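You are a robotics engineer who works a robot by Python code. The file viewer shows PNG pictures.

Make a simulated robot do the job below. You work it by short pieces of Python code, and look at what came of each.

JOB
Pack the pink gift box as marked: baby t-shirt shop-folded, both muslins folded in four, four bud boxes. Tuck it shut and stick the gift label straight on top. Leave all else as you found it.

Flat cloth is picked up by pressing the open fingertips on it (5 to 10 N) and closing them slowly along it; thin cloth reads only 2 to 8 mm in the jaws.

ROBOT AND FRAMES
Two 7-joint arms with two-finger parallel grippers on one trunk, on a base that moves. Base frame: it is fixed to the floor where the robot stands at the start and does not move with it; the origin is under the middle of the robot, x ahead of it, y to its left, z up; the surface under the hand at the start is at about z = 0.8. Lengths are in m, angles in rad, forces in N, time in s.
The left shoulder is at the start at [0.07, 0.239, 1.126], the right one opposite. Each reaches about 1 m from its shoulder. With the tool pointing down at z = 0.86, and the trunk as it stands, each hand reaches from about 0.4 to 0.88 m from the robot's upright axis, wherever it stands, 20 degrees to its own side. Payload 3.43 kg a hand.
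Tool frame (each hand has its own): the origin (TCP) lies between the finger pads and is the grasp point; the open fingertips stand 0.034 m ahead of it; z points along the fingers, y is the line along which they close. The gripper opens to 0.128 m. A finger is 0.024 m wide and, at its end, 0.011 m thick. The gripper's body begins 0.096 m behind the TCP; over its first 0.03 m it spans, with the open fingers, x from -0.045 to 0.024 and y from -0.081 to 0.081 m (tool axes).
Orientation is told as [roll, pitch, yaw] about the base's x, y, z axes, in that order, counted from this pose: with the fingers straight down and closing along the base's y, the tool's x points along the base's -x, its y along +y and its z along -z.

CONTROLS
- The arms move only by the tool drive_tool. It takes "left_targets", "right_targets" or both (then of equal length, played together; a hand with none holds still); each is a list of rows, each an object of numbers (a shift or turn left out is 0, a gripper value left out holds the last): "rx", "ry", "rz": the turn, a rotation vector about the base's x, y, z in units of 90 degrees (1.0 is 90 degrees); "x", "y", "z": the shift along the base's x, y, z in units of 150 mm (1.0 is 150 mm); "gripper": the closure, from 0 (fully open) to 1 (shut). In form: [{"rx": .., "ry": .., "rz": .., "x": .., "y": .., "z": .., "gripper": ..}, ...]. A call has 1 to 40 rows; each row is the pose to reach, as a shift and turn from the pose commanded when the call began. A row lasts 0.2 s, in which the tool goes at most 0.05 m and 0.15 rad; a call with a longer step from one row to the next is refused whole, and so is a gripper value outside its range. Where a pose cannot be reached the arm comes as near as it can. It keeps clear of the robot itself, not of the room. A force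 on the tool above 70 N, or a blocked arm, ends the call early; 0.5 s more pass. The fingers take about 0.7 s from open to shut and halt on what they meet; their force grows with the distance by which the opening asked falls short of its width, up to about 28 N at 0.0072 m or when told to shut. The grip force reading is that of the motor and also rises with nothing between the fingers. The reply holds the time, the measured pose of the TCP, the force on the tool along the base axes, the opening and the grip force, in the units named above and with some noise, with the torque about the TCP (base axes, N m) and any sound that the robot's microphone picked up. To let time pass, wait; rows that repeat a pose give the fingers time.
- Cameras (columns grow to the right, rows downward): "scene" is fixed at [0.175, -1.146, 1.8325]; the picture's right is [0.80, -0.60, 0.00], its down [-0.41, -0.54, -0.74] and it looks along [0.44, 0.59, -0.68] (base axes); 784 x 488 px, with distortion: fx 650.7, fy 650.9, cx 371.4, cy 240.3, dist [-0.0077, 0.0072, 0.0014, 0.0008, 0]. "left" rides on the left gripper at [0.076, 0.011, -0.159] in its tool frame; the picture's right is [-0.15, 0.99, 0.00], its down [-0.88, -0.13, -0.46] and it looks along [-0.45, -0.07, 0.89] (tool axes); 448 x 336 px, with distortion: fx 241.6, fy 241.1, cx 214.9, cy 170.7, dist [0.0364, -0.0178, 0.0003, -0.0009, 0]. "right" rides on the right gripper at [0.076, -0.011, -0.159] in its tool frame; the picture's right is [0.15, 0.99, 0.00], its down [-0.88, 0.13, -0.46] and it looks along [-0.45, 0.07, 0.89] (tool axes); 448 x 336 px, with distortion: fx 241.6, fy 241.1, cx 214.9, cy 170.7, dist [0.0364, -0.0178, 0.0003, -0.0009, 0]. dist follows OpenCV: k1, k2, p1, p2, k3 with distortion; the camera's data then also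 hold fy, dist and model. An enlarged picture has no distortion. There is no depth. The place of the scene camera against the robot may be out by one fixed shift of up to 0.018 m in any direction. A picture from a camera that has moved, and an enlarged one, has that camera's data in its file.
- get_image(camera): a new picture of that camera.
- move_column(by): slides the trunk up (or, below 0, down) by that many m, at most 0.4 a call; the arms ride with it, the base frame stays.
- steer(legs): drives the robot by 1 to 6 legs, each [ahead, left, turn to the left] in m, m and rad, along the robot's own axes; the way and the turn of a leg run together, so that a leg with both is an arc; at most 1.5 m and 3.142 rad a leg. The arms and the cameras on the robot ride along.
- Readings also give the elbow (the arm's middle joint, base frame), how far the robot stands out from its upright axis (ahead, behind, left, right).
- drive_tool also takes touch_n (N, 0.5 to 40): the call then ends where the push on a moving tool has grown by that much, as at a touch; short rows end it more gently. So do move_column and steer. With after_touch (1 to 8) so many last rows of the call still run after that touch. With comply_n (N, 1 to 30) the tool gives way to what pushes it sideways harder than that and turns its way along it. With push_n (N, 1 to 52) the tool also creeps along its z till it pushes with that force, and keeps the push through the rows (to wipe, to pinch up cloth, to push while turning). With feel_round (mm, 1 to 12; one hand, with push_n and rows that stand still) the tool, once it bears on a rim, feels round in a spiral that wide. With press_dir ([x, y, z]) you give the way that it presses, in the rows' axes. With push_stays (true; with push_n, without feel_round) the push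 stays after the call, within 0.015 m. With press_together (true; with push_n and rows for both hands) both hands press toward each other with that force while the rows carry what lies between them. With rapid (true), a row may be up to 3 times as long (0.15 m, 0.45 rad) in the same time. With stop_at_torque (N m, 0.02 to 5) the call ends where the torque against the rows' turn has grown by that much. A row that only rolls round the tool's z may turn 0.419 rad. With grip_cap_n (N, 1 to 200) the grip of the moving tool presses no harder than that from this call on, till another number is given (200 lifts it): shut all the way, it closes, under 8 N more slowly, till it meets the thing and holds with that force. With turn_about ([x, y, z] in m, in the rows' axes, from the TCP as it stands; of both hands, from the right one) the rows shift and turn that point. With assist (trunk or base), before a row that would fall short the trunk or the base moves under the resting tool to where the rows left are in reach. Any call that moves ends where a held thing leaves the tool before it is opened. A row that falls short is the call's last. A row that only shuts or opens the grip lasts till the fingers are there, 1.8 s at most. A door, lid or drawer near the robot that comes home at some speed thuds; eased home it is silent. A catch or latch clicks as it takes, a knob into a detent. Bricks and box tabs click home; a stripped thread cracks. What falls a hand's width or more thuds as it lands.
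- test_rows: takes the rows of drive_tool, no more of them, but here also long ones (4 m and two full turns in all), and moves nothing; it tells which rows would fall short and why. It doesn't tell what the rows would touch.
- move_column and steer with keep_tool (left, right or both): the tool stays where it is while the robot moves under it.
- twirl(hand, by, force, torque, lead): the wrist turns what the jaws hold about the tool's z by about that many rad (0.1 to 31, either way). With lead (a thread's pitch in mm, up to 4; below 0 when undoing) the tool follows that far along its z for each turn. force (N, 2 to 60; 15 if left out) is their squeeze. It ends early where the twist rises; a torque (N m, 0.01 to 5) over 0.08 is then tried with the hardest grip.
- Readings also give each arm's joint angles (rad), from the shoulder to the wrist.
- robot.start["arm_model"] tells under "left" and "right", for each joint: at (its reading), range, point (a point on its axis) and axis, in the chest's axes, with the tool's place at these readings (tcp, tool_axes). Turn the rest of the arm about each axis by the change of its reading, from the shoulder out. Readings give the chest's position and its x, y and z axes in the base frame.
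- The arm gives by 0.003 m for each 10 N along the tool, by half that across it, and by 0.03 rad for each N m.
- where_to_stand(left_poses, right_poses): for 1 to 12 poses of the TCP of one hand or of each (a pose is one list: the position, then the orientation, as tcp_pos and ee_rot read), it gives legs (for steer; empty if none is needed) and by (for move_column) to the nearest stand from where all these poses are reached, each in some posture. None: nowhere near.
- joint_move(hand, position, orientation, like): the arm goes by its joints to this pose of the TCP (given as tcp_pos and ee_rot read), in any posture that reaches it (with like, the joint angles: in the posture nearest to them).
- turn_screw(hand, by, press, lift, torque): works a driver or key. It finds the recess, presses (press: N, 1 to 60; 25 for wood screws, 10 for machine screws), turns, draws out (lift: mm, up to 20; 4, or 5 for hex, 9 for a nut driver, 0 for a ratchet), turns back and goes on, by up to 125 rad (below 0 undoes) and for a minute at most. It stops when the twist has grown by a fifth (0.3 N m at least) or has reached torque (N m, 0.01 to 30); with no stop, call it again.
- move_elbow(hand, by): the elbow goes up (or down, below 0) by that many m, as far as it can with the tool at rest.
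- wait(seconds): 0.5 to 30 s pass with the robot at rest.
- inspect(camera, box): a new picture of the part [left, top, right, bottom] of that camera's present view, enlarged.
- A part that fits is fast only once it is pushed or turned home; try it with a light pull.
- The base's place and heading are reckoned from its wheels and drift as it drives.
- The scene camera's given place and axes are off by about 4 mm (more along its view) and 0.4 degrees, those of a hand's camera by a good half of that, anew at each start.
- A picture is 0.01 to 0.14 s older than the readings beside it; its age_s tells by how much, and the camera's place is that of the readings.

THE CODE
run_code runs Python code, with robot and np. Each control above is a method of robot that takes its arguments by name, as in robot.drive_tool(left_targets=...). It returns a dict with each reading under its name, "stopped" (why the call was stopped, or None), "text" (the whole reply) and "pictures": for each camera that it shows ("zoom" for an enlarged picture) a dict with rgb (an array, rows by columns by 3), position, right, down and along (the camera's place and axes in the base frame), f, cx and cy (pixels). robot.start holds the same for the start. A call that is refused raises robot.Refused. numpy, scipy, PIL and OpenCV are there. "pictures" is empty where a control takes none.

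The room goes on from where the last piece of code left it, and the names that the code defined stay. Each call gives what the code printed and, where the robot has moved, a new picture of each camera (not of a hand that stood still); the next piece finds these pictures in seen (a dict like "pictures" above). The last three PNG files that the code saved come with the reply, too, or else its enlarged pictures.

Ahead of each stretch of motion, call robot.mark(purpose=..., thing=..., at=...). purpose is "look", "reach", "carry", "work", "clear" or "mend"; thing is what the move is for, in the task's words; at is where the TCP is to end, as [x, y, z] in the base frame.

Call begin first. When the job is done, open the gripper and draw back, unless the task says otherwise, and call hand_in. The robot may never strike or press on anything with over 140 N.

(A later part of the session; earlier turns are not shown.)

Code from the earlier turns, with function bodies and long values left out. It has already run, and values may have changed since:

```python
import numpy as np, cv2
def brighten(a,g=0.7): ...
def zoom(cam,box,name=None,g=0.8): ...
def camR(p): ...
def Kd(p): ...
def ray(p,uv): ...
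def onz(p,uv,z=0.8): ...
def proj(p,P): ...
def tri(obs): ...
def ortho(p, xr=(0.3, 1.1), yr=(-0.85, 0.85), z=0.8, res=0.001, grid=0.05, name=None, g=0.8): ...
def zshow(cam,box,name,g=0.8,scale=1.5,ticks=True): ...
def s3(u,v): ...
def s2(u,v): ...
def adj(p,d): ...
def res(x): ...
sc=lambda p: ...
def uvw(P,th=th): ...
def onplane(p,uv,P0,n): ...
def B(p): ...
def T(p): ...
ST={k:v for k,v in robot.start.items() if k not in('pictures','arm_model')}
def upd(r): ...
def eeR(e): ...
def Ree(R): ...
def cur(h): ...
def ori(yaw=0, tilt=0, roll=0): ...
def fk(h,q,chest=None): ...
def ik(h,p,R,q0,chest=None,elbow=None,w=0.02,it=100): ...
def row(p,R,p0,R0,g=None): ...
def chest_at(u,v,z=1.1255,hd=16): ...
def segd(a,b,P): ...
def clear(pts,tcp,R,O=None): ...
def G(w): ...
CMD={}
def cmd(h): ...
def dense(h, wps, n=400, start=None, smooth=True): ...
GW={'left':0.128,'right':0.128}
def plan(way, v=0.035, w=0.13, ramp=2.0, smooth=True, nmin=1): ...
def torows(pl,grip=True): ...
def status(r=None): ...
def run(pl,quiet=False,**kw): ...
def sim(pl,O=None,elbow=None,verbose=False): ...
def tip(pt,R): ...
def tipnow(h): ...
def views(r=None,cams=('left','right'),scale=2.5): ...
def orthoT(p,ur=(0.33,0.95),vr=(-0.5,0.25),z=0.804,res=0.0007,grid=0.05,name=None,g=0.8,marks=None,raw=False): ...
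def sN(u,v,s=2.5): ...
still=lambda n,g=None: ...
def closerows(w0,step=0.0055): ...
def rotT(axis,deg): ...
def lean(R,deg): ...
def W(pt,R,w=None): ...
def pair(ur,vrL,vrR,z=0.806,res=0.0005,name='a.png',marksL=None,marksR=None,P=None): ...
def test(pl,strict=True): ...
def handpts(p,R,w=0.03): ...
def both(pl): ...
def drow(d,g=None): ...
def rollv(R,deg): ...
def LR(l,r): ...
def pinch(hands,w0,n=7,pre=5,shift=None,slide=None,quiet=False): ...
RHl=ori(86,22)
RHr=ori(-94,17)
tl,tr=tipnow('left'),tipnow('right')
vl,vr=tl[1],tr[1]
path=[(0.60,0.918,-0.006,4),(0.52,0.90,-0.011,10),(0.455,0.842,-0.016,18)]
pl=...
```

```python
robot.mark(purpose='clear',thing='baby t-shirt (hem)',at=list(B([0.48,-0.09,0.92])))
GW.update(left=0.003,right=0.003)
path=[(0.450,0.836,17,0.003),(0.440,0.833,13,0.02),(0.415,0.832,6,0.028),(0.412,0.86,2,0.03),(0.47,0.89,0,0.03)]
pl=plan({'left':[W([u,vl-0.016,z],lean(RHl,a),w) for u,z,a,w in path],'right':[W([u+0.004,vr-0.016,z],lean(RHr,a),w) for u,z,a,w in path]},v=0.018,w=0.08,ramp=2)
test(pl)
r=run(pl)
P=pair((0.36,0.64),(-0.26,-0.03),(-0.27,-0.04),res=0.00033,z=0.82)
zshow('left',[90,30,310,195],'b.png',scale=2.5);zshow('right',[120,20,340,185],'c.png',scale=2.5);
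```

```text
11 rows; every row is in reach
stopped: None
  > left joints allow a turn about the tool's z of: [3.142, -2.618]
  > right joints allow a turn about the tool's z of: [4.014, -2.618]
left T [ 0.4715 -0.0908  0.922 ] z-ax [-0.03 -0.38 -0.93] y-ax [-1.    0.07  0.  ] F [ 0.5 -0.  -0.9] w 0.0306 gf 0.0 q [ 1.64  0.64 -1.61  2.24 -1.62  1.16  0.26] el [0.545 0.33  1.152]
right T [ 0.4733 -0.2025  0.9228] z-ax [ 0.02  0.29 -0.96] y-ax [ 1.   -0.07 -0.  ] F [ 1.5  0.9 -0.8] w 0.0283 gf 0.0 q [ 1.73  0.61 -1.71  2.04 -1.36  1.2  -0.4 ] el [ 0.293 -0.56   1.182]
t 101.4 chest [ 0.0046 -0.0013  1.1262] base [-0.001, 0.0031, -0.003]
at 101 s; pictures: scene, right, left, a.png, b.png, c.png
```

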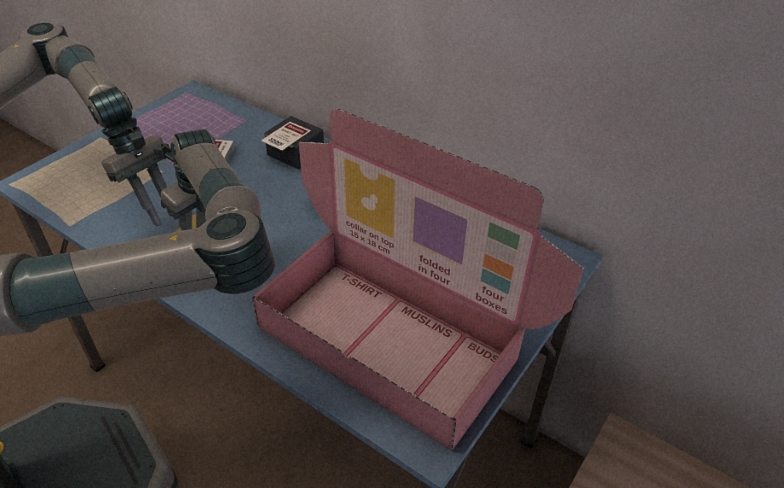

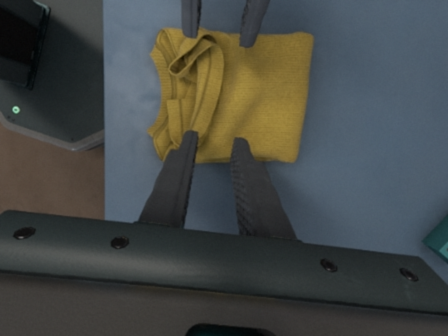

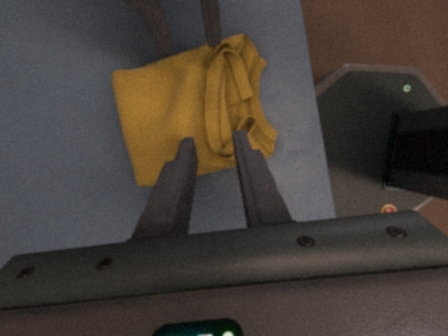

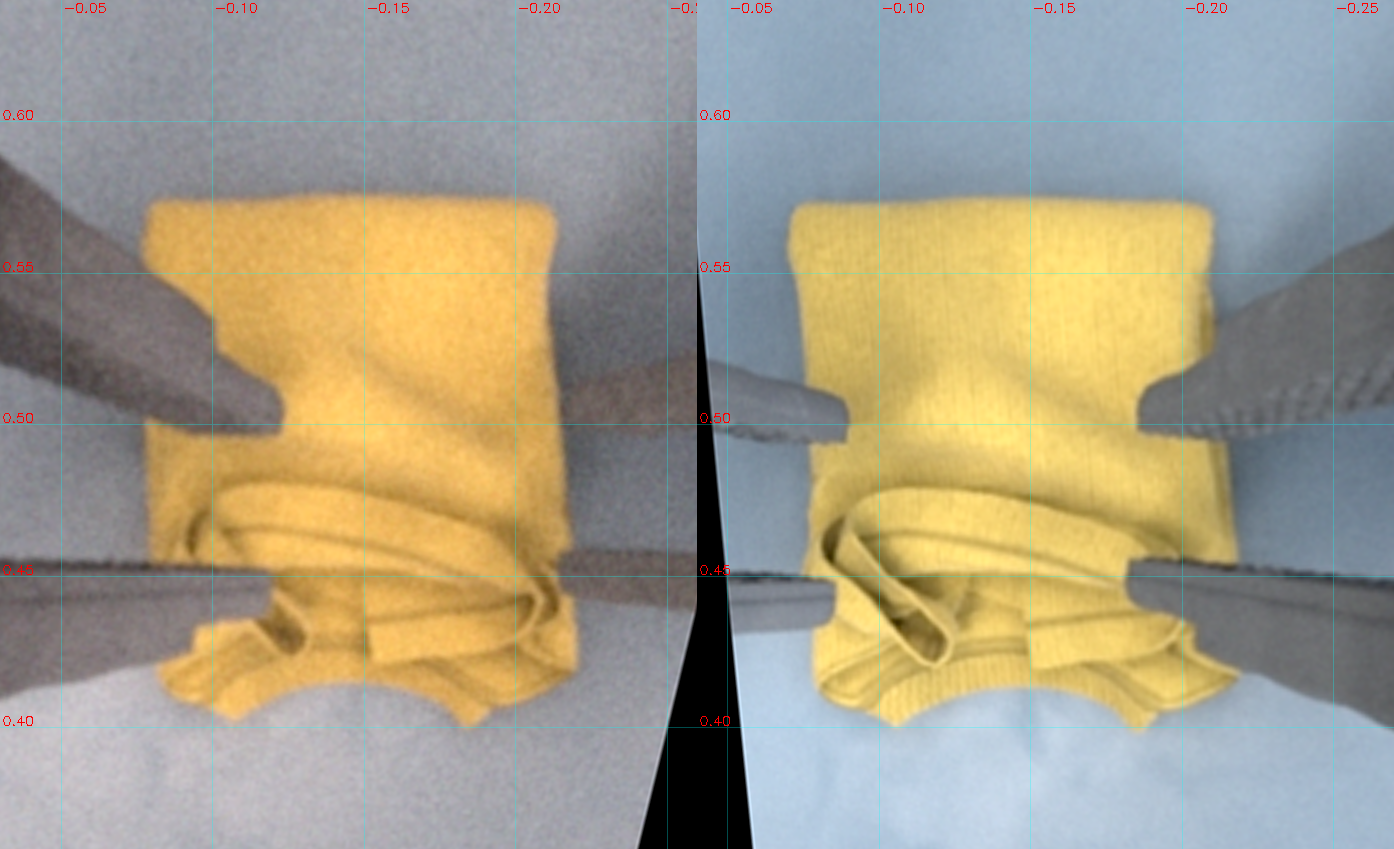

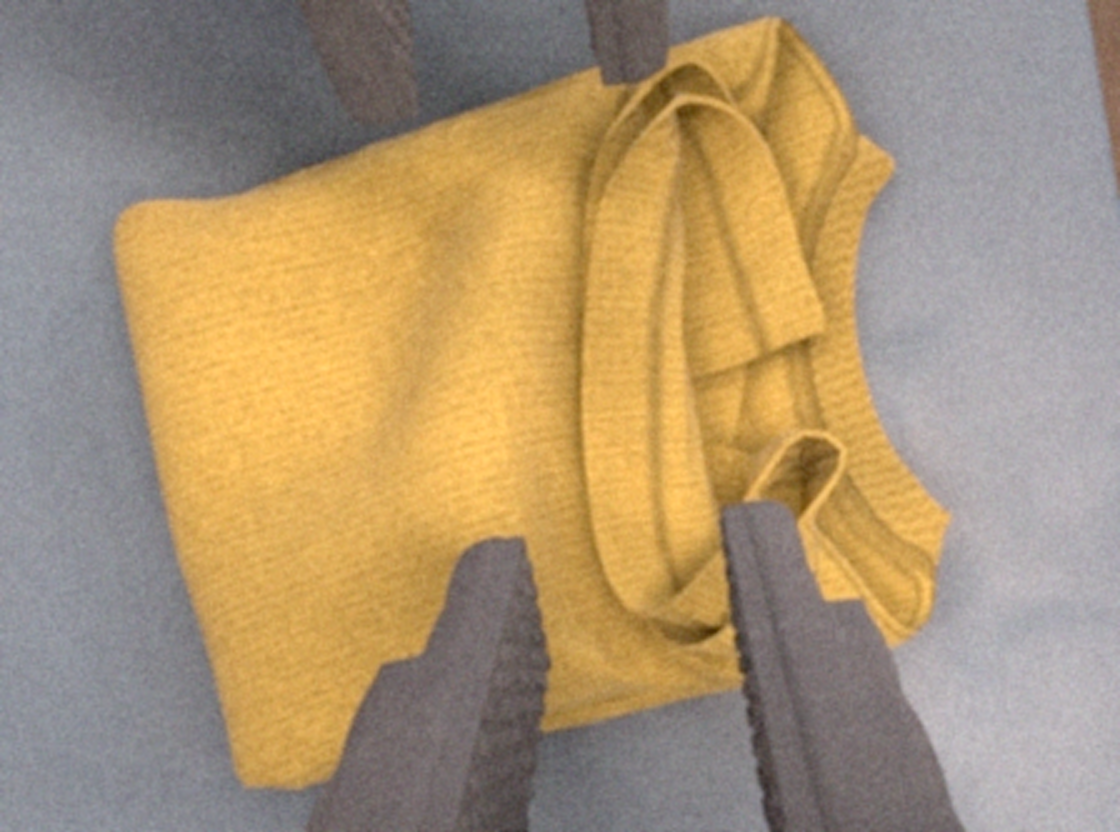

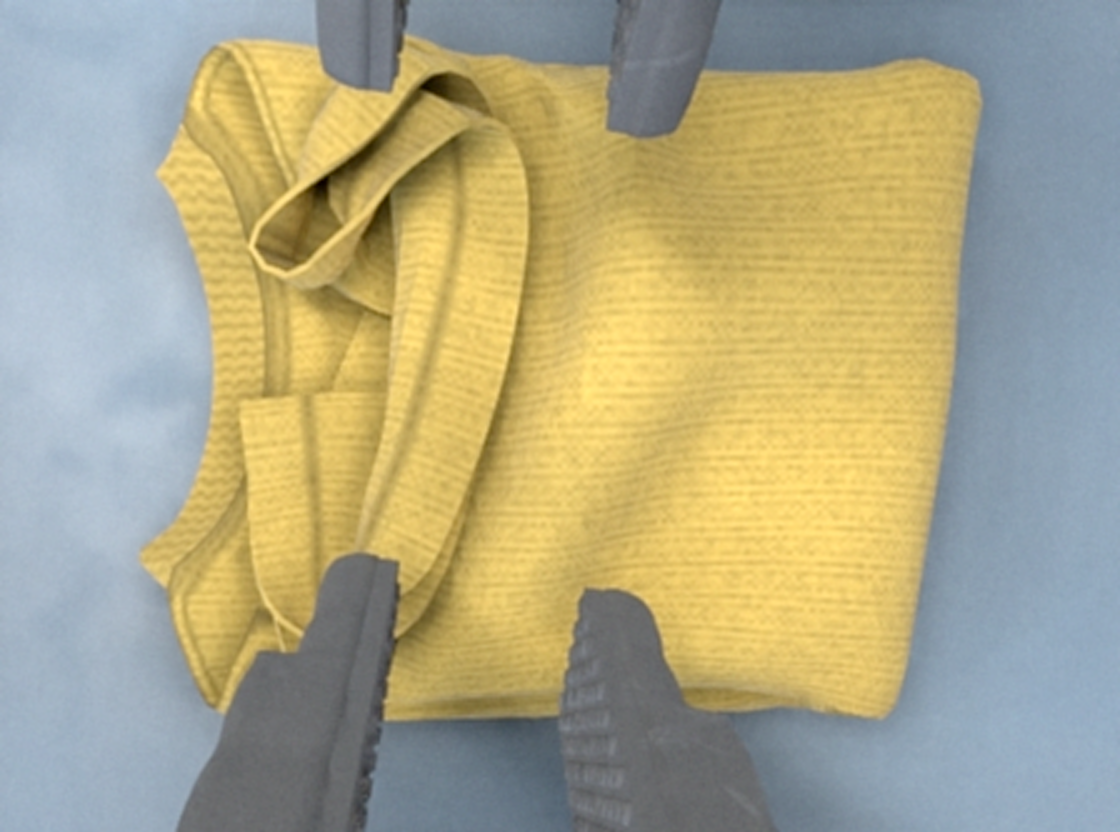

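```python
robot.mark(purpose='mend',thing='baby t-shirt (brush the hem flat)',at=list(B([0.40,-0.15,0.86])))
Rb=ori(-90,8)
pl=plan({'left':[W([0.53,-0.04,0.885],RHl),W([0.55,-0.035,0.88],RHl),W([0.55,-0.035,0.88],RHl),W([0.55,-0.035,0.88],RHl),W([0.55,-0.035,0.88],RHl)],
         'right':[W([0.51,-0.15,0.865],Rb,0.02),W([0.508,-0.145,0.826],Rb,0.02),W([0.46,-0.145,0.822],Rb),W([0.405,-0.145,0.820],Rb),W([0.41,-0.15,0.88],Rb,0.03)]},v=0.014,w=0.08,ramp=2)
test(pl);both(pl)
r=run(pl)
P=pair((0.36,0.64),(-0.26,-0.03),(-0.27,-0.04),res=0.00033,z=0.815)
zshow('left',[120,0,400,210],'b.png',scale=2.5);zshow('right',[150,30,400,215],'c.png',scale=2.5);
```

```text
23 rows; every row is in reach
left err 0.0001 {'upper': 0.637, 'fore': 0.359, 'hand': 0.313} q [ 1.61  0.81 -1.62  2.09 -1.52  1.16 -0.09] el [0.5188 0.4017 1.1384]
right err 0.0001 {'upper': 0.213, 'fore': 0.141, 'hand': 0.142} q [ 1.79  0.46 -1.76  2.2  -1.44  1.24 -0.14] el [ 0.3321 -0.5112  1.2074]
hand-hand 0.021 arm-hand 0.076
stopped: None
  > left joints allow a turn about the tool's z of: [2.793, -3.142]
  > right joints allow a turn about the tool's z of: [3.142, -2.793]
left T [ 0.5513 -0.0213  0.9118] z-ax [-0.03 -0.38 -0.93] y-ax [-1.    0.07 -0.  ] F [-0.  -0.5 -0.9] w 0.0306 gf 0.1 q [ 1.62  0.82 -1.61  2.1  -1.52  1.17 -0.09] el [0.516 0.404 1.138]
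right T [ 0.4101 -0.1534  0.914 ] z-ax [ 0.    0.14 -0.99] y-ax [ 1. -0.  0.] F [ 1.   0.  -0.4] w 0.0283 gf 0.1 q [ 1.79  0.46 -1.75  2.21 -1.44  1.25 -0.13] el [ 0.332 -0.511  1.207]
t 106.8 chest [ 0.0046 -0.0006  1.1249] base [-0.001, 0.0031, -0.003]
at 107 s; pictures: scene, right, left, a.png, b.png, c.png
```

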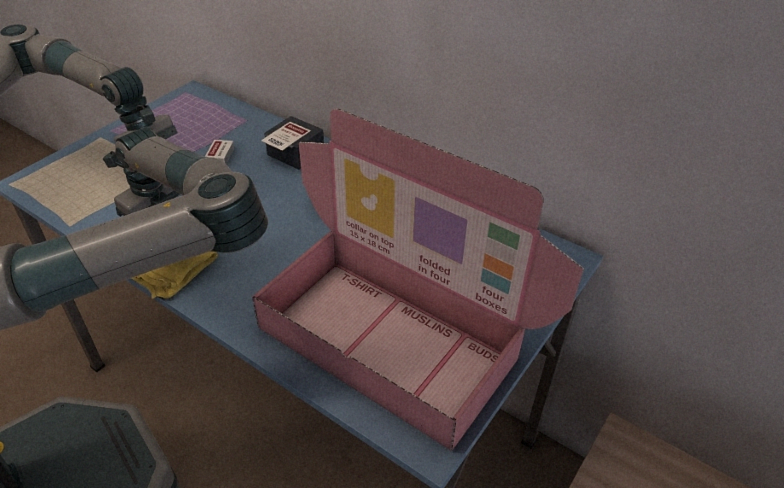

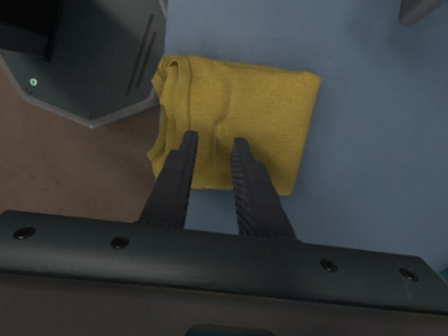

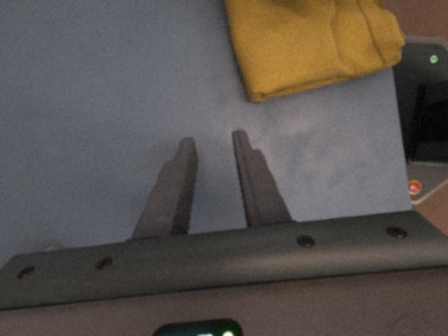

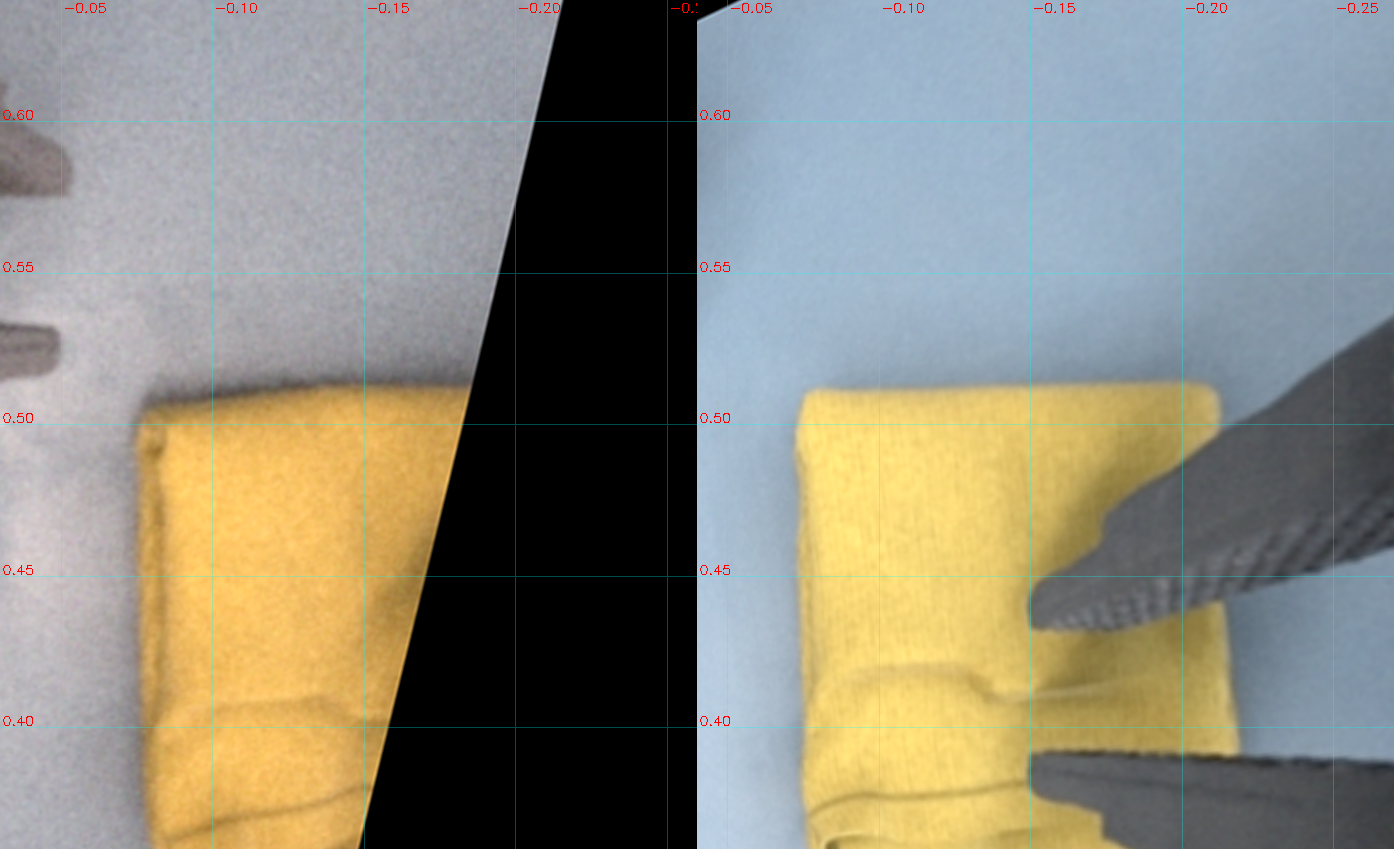

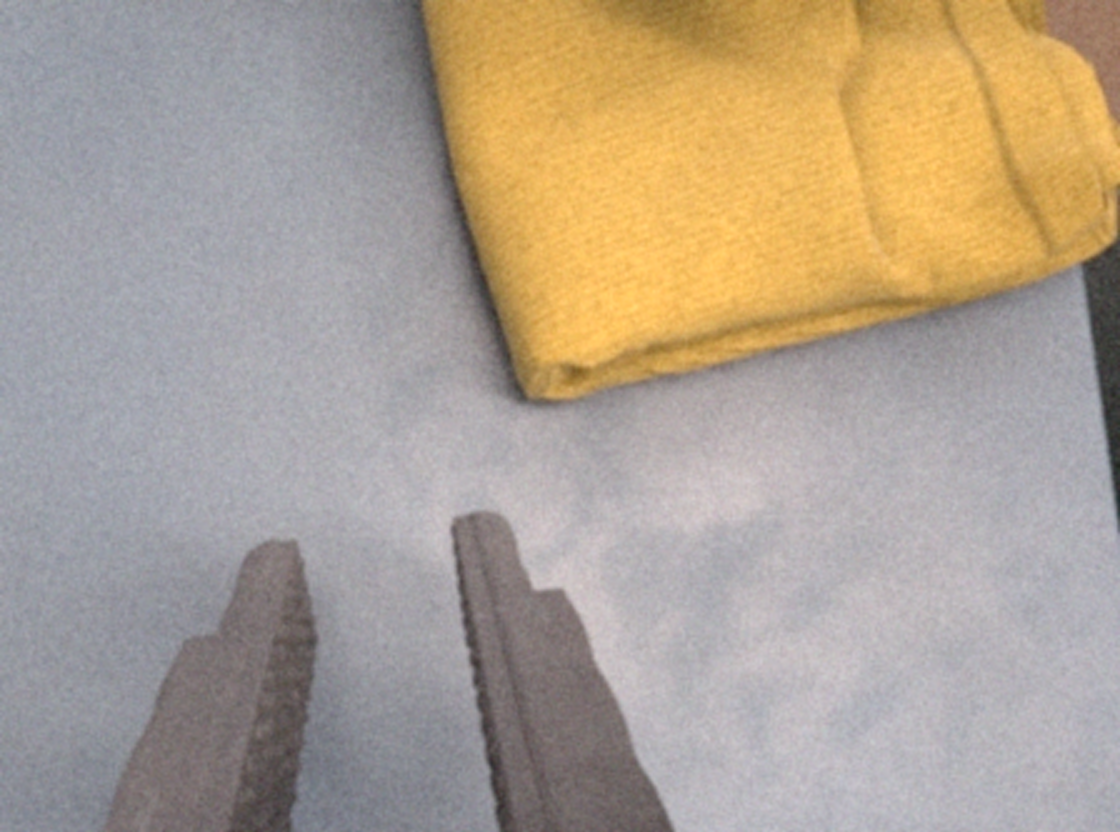

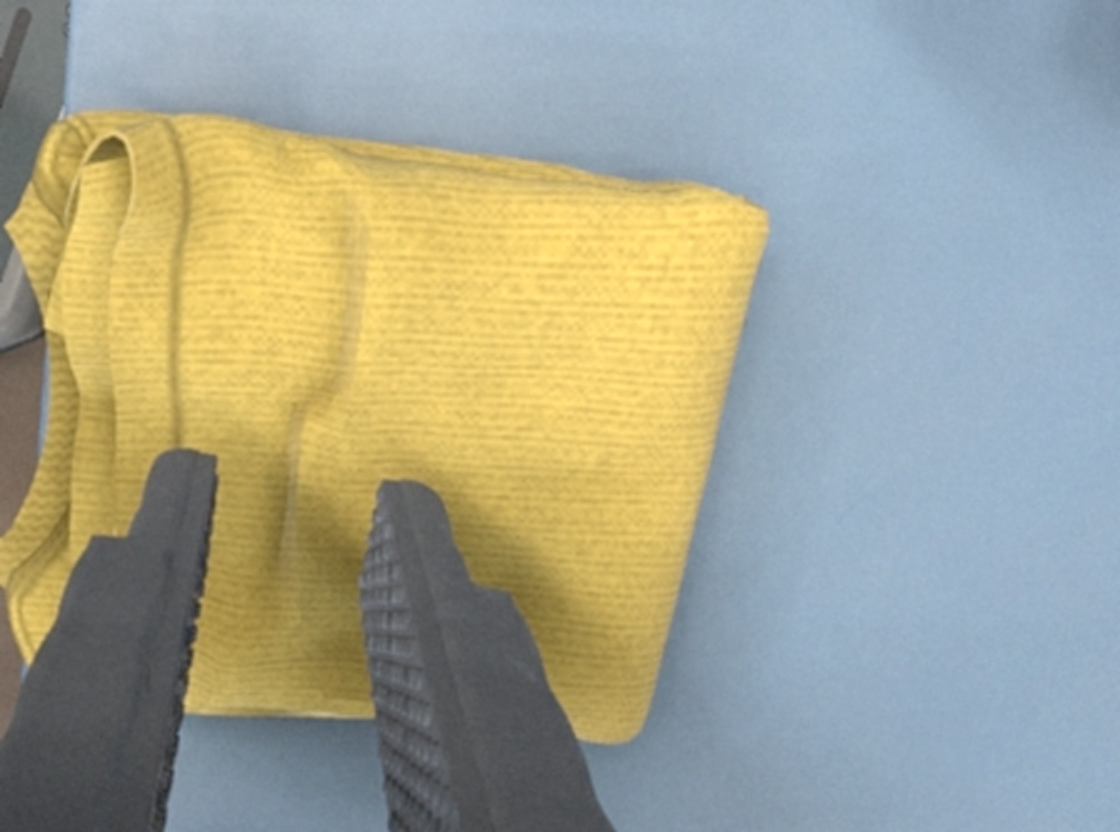

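```python
RPl=ori(90,17);RPr=ori(-90,26)
robot.mark(purpose='reach',thing='folded baby t-shirt (its folded edge)',at=list(B(tip([0.508,-0.104,0.815],RPl))))
pl=plan({'left':[W([0.515,-0.085,0.87],RPl,0.029),W([0.508,-0.104,0.832],RPl,0.029)],
         'right':[W([0.495,-0.183,0.875],RPr,0.029),W([0.511,-0.183,0.832],RPr,0.029)]},v=0.03,w=0.1,ramp=2)
GW.update(left=0.029,right=0.029)
for h in pl: pl[h]=[(p,R,0.029) for p,R,w in pl[h]]
test(pl);both(pl)
r=run(pl)
P=pair((0.40,0.56),(-0.24,-0.04),(-0.25,-0.05),res=0.0003,z=0.82)
```

```text
8 rows; every row is in reach
left err 0.0001 {'upper': 0.619, 'fore': 0.326, 'hand': 0.288} q [ 1.58  0.58 -1.68  2.1  -1.69  1.19  0.25] el [0.5525 0.3084 1.1242]
right err 0.0 {'upper': 0.26, 'fore': 0.09, 'hand': 0.09} q [ 1.56  0.61 -1.69  1.86 -1.34  1.08 -0.68] el [ 0.2971 -0.5599  1.1171]
hand-hand 0.025 arm-hand 0.110
stopped: None
  > left joints allow a turn about the tool's z of: [3.142, -2.793]
  > right joints allow a turn about the tool's z of: [4.363, -2.269]
left T [ 0.5086 -0.0943  0.8651] z-ax [-0.01 -0.29 -0.96] y-ax [-1.  0.  0.] F [ 0.9 -0.2 -0.2] w 0.0306 gf 0.1 q [ 1.58  0.59 -1.68  2.11 -1.69  1.18  0.25] el [0.552 0.309 1.127]
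right T [ 0.5105 -0.1979  0.8624] z-ax [-0.    0.44 -0.9 ] y-ax [1.   0.01 0.  ] F [ 1.2  0.4 -0.6] w 0.0283 gf 0.2 q [ 1.56  0.61 -1.7   1.88 -1.34  1.08 -0.67] el [ 0.297 -0.562  1.121]
t 109.0 chest [ 0.0047 -0.0014  1.1274] base [-0.001, 0.0031, -0.003]
at 109 s; pictures: scene, right, left, a.png
```

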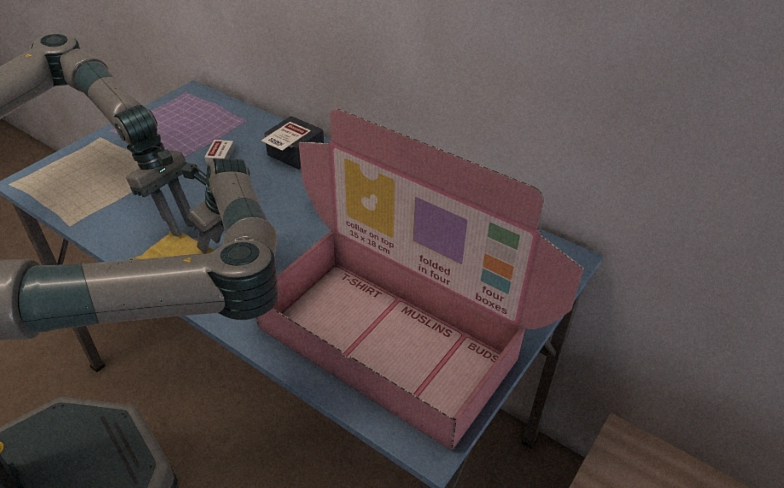

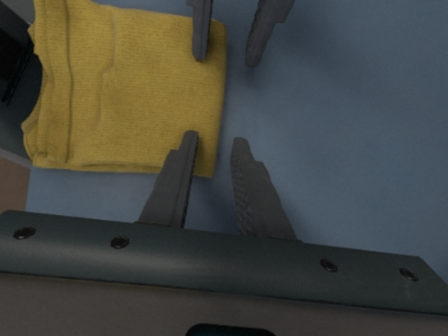

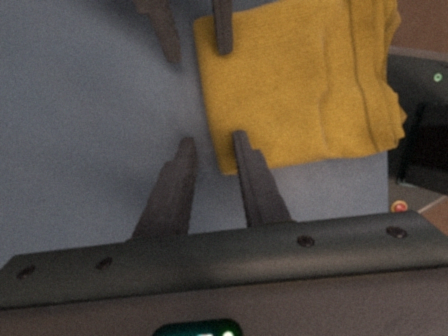

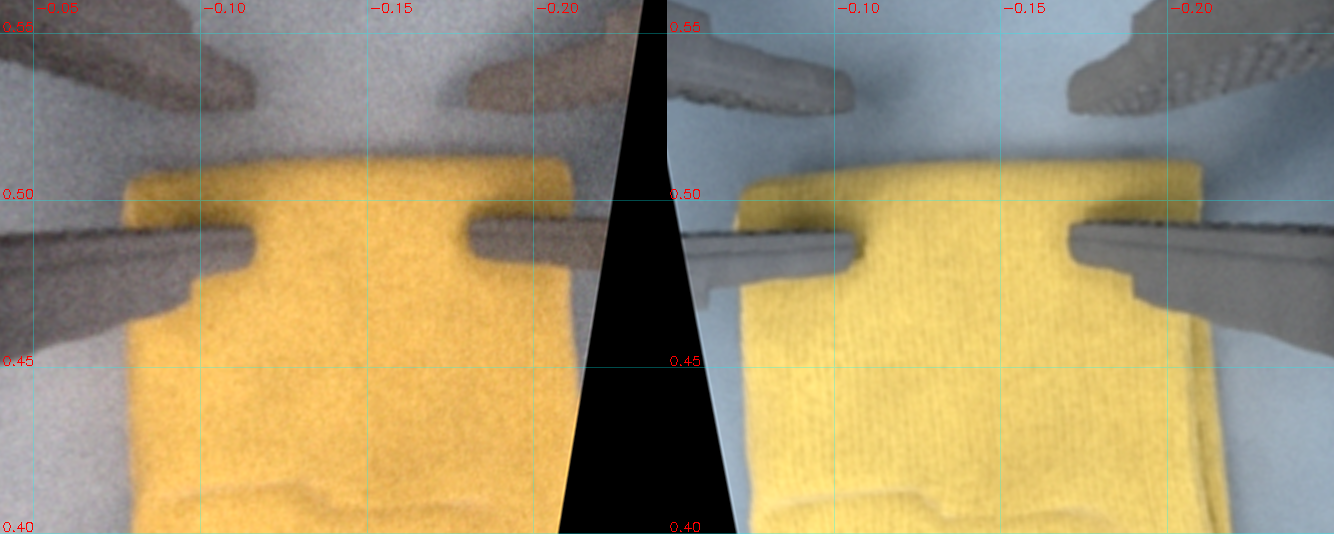

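```python
r=pinch(['left','right'],0.029,n=7,pre=6,slide={'left':[-0.009,0,0],'right':[-0.009,0,0]},shift={'left':[-0.003,0,-0.010],'right':[-0.001,0,-0.010]})
zshow('left',[120,20,320,170],'a.png',scale=1.8);zshow('right',[120,20,320,170],'b.png',scale=1.8);
assert ST['left_grip_width']>0.0015 and ST['right_grip_width']>0.0015
tl,tr=tipnow('left'),tipnow('right')
robot.mark(purpose='carry',thing='folded baby t-shirt',at=list(B([0.45,-0.48,0.86])))
pl=plan({'left':[W([tl[0]-0.002,tl[1],0.88],RPl)],'right':[W([tl[0]-0.002,tr[1],0.881],RPr)]},v=0.02,w=0.1)
test(pl)
r=run(pl)
```

```text
stopped: None
  > left joints allow a turn about the tool's z of: [3.316, -2.793]
  > right joints allow a turn about the tool's z of: [4.189, -2.269]
left T [ 0.4972 -0.0945  0.8432] z-ax [ 0.   -0.3  -0.95] y-ax [-1.  0. -0.] F [ 2.8 -1.1  6.6] w 0.0053 gf 18.9 q [ 1.54  0.58 -1.7   2.14 -1.77  1.17  0.29] el [0.552 0.308 1.111]
right T [ 0.5028 -0.1984  0.8431] z-ax [ 0.    0.44 -0.9 ] y-ax [1. 0. 0.] F [3.5 0.8 7.4] w 0.0051 gf 17.5 q [ 1.53  0.62 -1.71  1.89 -1.38  1.05 -0.66] el [ 0.293 -0.565  1.109]
t 111.8 chest [ 0.004  -0.0012  1.1274] base [-0.0009, 0.0031, -0.003]
[(array([ 0.4973, -0.1046,  0.8107]), 0.0053, 18.9), (array([ 0.5028, -0.1834,  0.8126]), 0.0051, 17.5)]
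6 rows; every row is in reach
stopped: None
  > left joints allow a turn about the tool's z of: [3.142, -2.618]
  > right joints allow a turn about the tool's z of: [4.363, -2.443]
left T [ 0.4947 -0.0945  0.9096] z-ax [-0.01 -0.29 -0.96] y-ax [-1.    0.    0.01] F [ 0.1 -0.9 -0.9] w 0.0051 gf 18.8 q [ 1.64  0.58 -1.62  2.15 -1.61  1.25  0.29] el [0.551 0.308 1.15 ]
right T [ 0.4932 -0.1983  0.9084] z-ax [-0.    0.44 -0.9 ] y-ax [ 1.  0. -0.] F [ 1.2  0.4 -1. ] w 0.0039 gf 28.0 q [ 1.62  0.64 -1.65  1.95 -1.3   1.13 -0.62] el [ 0.286 -0.571  1.142]
t 114.1 chest [ 0.0047 -0.0015  1.1274] base [-0.001, 0.0031, -0.003]
at 114 s; pictures: scene, right, left, a.png, b.png
```

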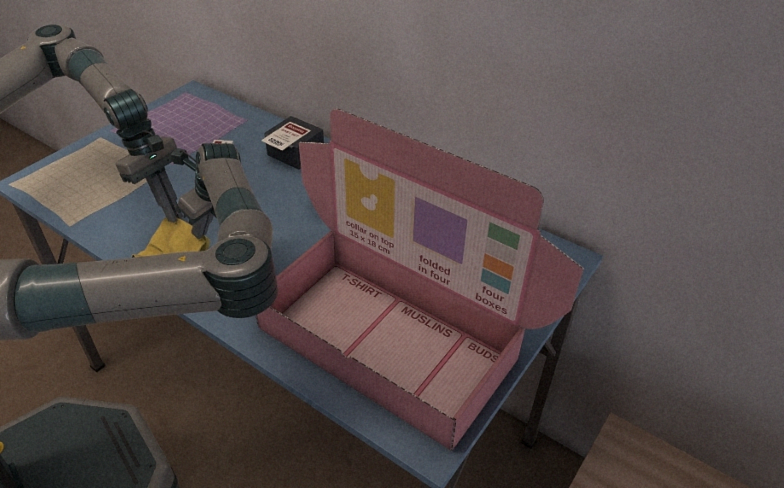

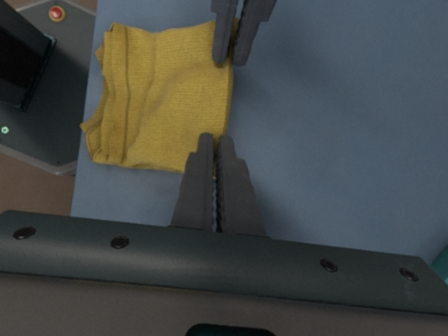

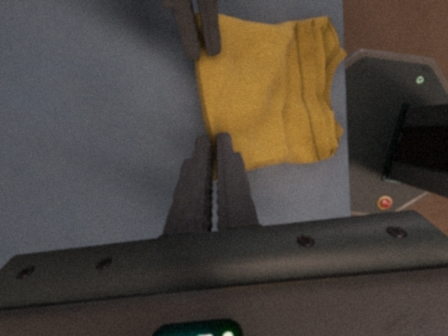

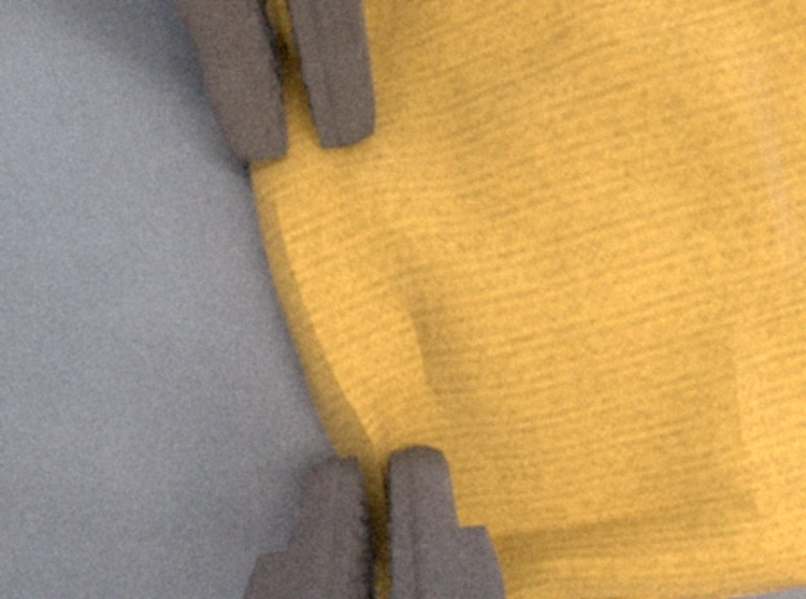

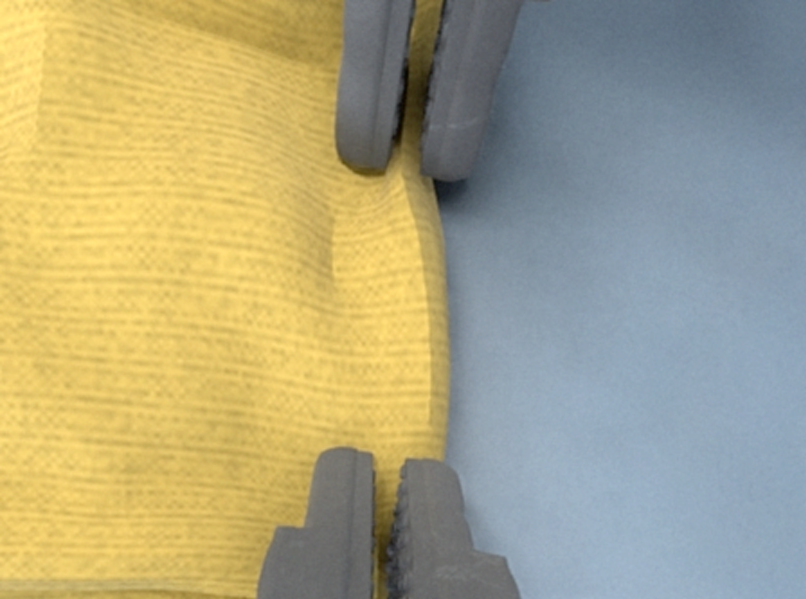

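```python
pl=plan({'left':[W([0.485,tl[1],0.98],lean(RPl,5)),W([0.50,tl[1],1.12],lean(RPl,18))],'right':[W([0.485,tr[1],0.981],lean(RPr,5)),W([0.50,tr[1],1.121],lean(RPr,18))]},v=0.022,w=0.1,ramp=3)
test(pl)
r=run(pl)
Zs=zshow('scene',[90,80,290,280],'a.png',scale=1.8)
P=views()
```

```text
15 rows; every row is in reach
stopped: None
  > left joints allow a turn about the tool's z of: [3.316, -2.793]
  > right joints allow a turn about the tool's z of: [4.363, -2.443]
left T [ 0.4891 -0.0937  1.1476] z-ax [ 0.29 -0.29 -0.91] y-ax [-0.95  0.   -0.3 ] F [-0.4  0.1 -1. ] w 0.0048 gf 17.8 q [ 2.07  0.53 -1.42  2.12 -1.38  1.49  0.32] el [0.51  0.298 1.315]
right T [ 0.4904 -0.1981  1.15  ] z-ax [ 0.28  0.43 -0.86] y-ax [0.95 0.   0.31] F [ 0.4  0.2 -0.8] w 0.0037 gf 27.8 q [ 1.97  0.68 -1.44  1.99 -1.18  1.24 -0.55] el [ 0.243 -0.574  1.269]
t 117.7 chest [ 0.0041 -0.0015  1.1261] base [-0.001, 0.0031, -0.003]
at 118 s; pictures: scene, right, left, a.png, left.png, right.png
```

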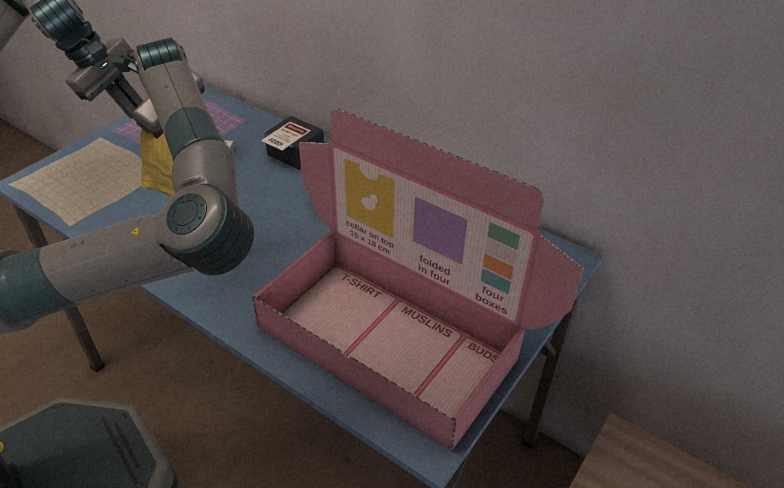

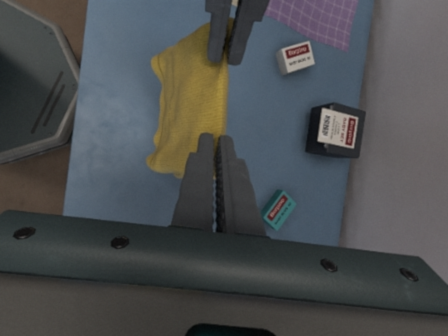

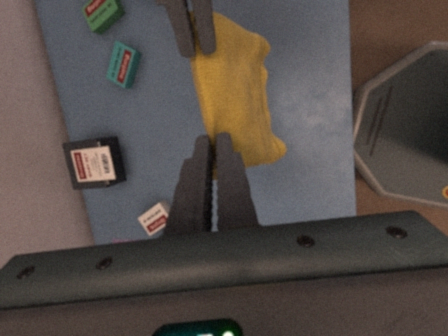

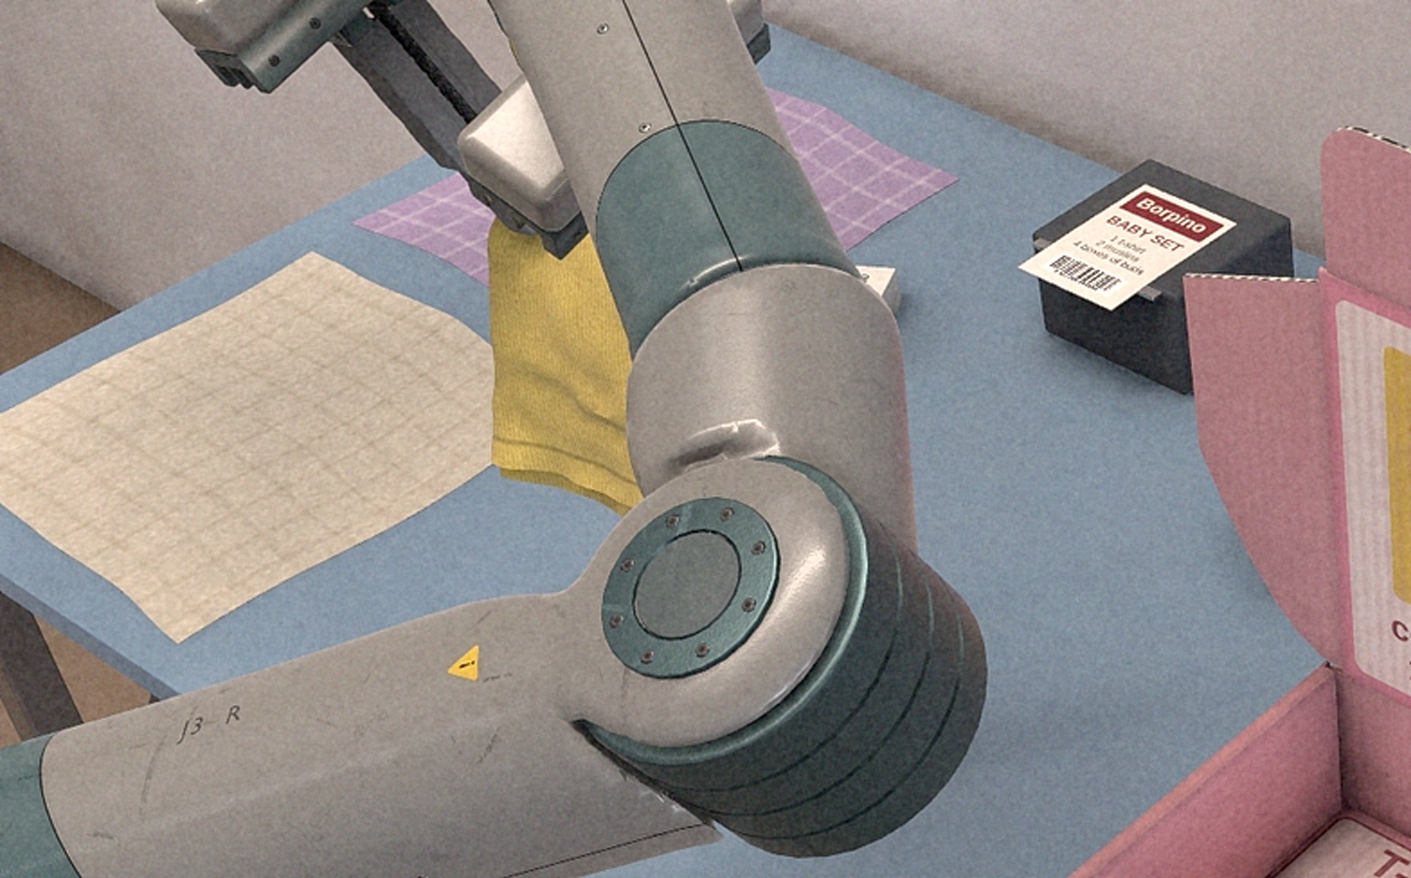

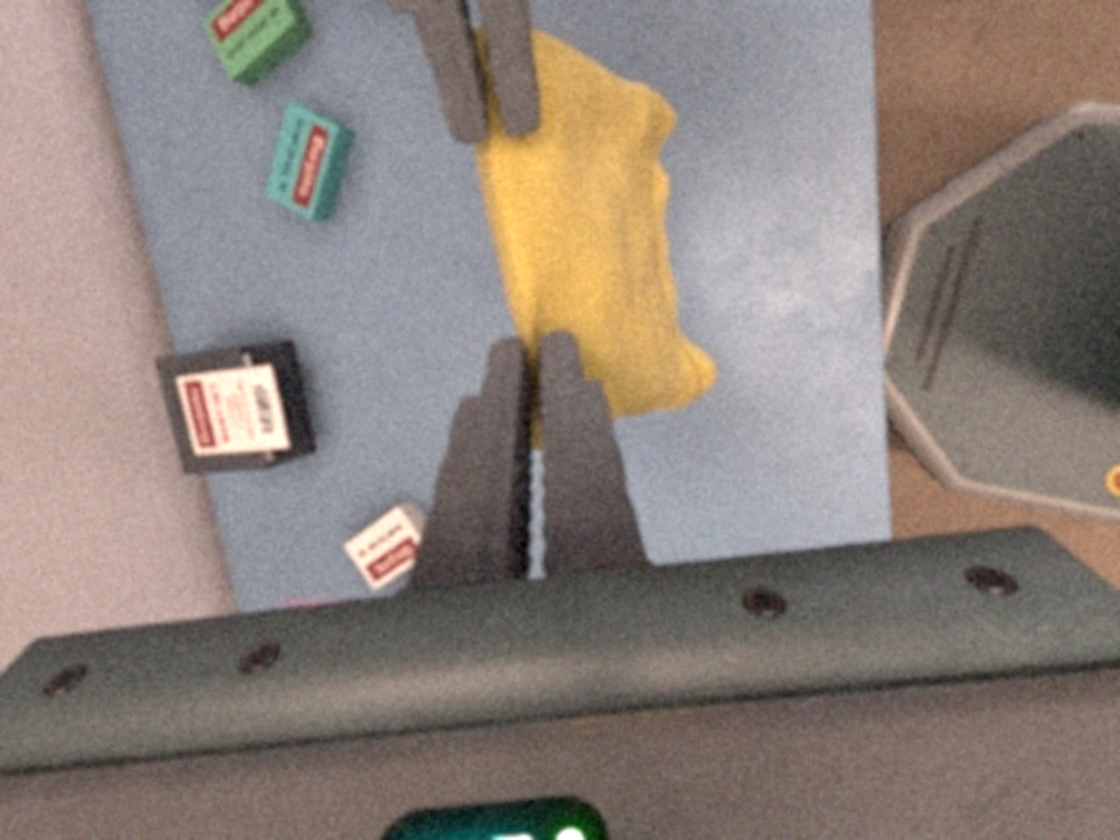

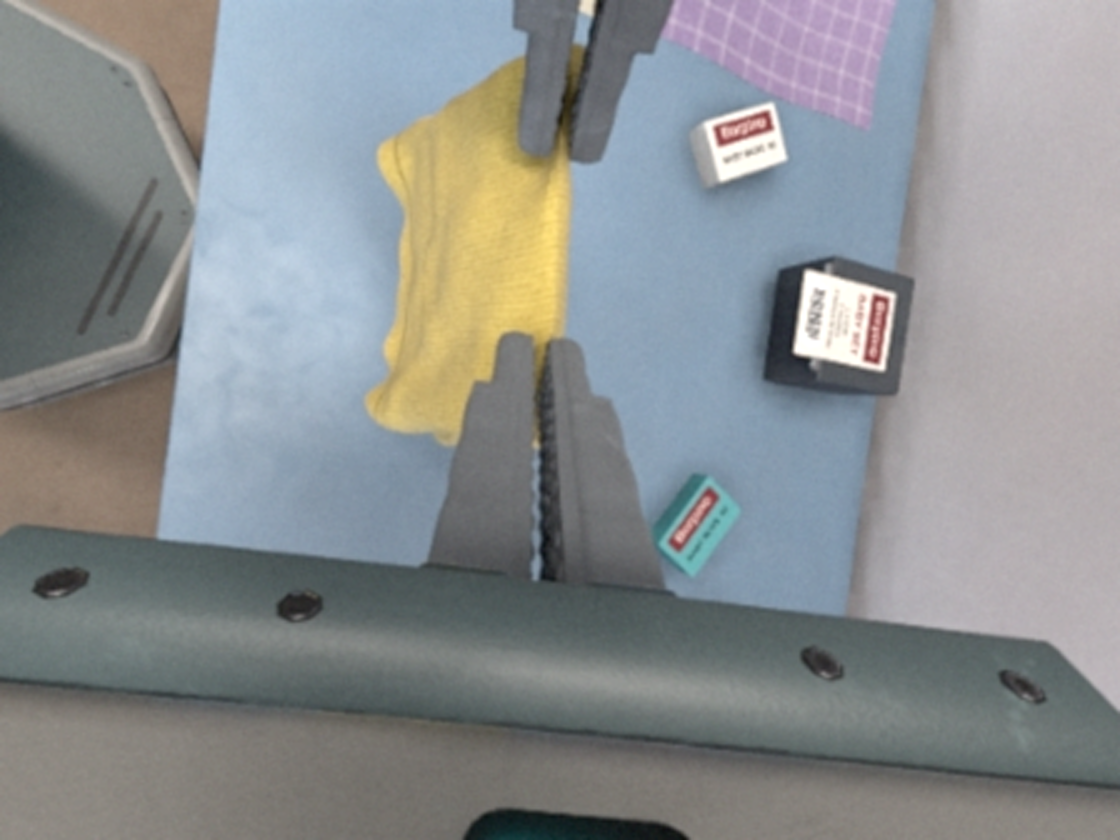

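```python
def goto(u,v,hd=None,**kw):
    x,y,h0=ST['robot x, y, heading'];h1=h0 if hd is None else np.radians(hd)
    d=B([u,v,0])[:2]-np.array([x,y]);dt=h1-h0;m=h0+dt/2
    s=1 if abs(dt)<1e-6 else np.sin(dt/2)/(dt/2)
    leg=[float((d[0]*np.cos(m)+d[1]*np.sin(m))/s),float((-d[0]*np.sin(m)+d[1]*np.cos(m))/s),float(dt)]
    r=upd(robot.steer(legs=[leg],**kw));CMD.clear();status(r);return r
robot.mark(purpose='carry',thing='folded baby t-shirt (to the T-SHIRT field of the box)',at=list(B([0.45,-0.48,0.86])))
r=goto(-0.05,-0.375)
print(tipnow('left'),tipnow('right'))
Zs=zshow('scene',[200,120,480,380],'a.png',scale=1.8)
P=views()
```

```text
stopped: None
left T [ 0.4381 -0.4757  1.1475] z-ax [ 0.29 -0.29 -0.91] y-ax [-0.95  0.01 -0.3 ] F [ 0.   0.1 -0.9] w 0.0048 gf 18.0 q [ 2.07  0.52 -1.42  2.12 -1.38  1.49  0.32] el [ 0.462 -0.084  1.315]
right T [ 0.4382 -0.5796  1.1496] z-ax [ 0.28  0.43 -0.86] y-ax [ 0.95 -0.01  0.31] F [ 0.4  0.4 -1.2] w 0.0037 gf 28.4 q [ 1.97  0.69 -1.44  1.99 -1.18  1.24 -0.55] el [ 0.189 -0.953  1.269]
t 120.9 chest [-0.0464 -0.3788  1.1261] base [0.0508, -0.3723, -0.006]
[ 0.4478 -0.4857  1.1165] [ 0.4478 -0.5649  1.1205]
at 122 s; pictures: scene, right, left, a.png, left.png, right.png
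```

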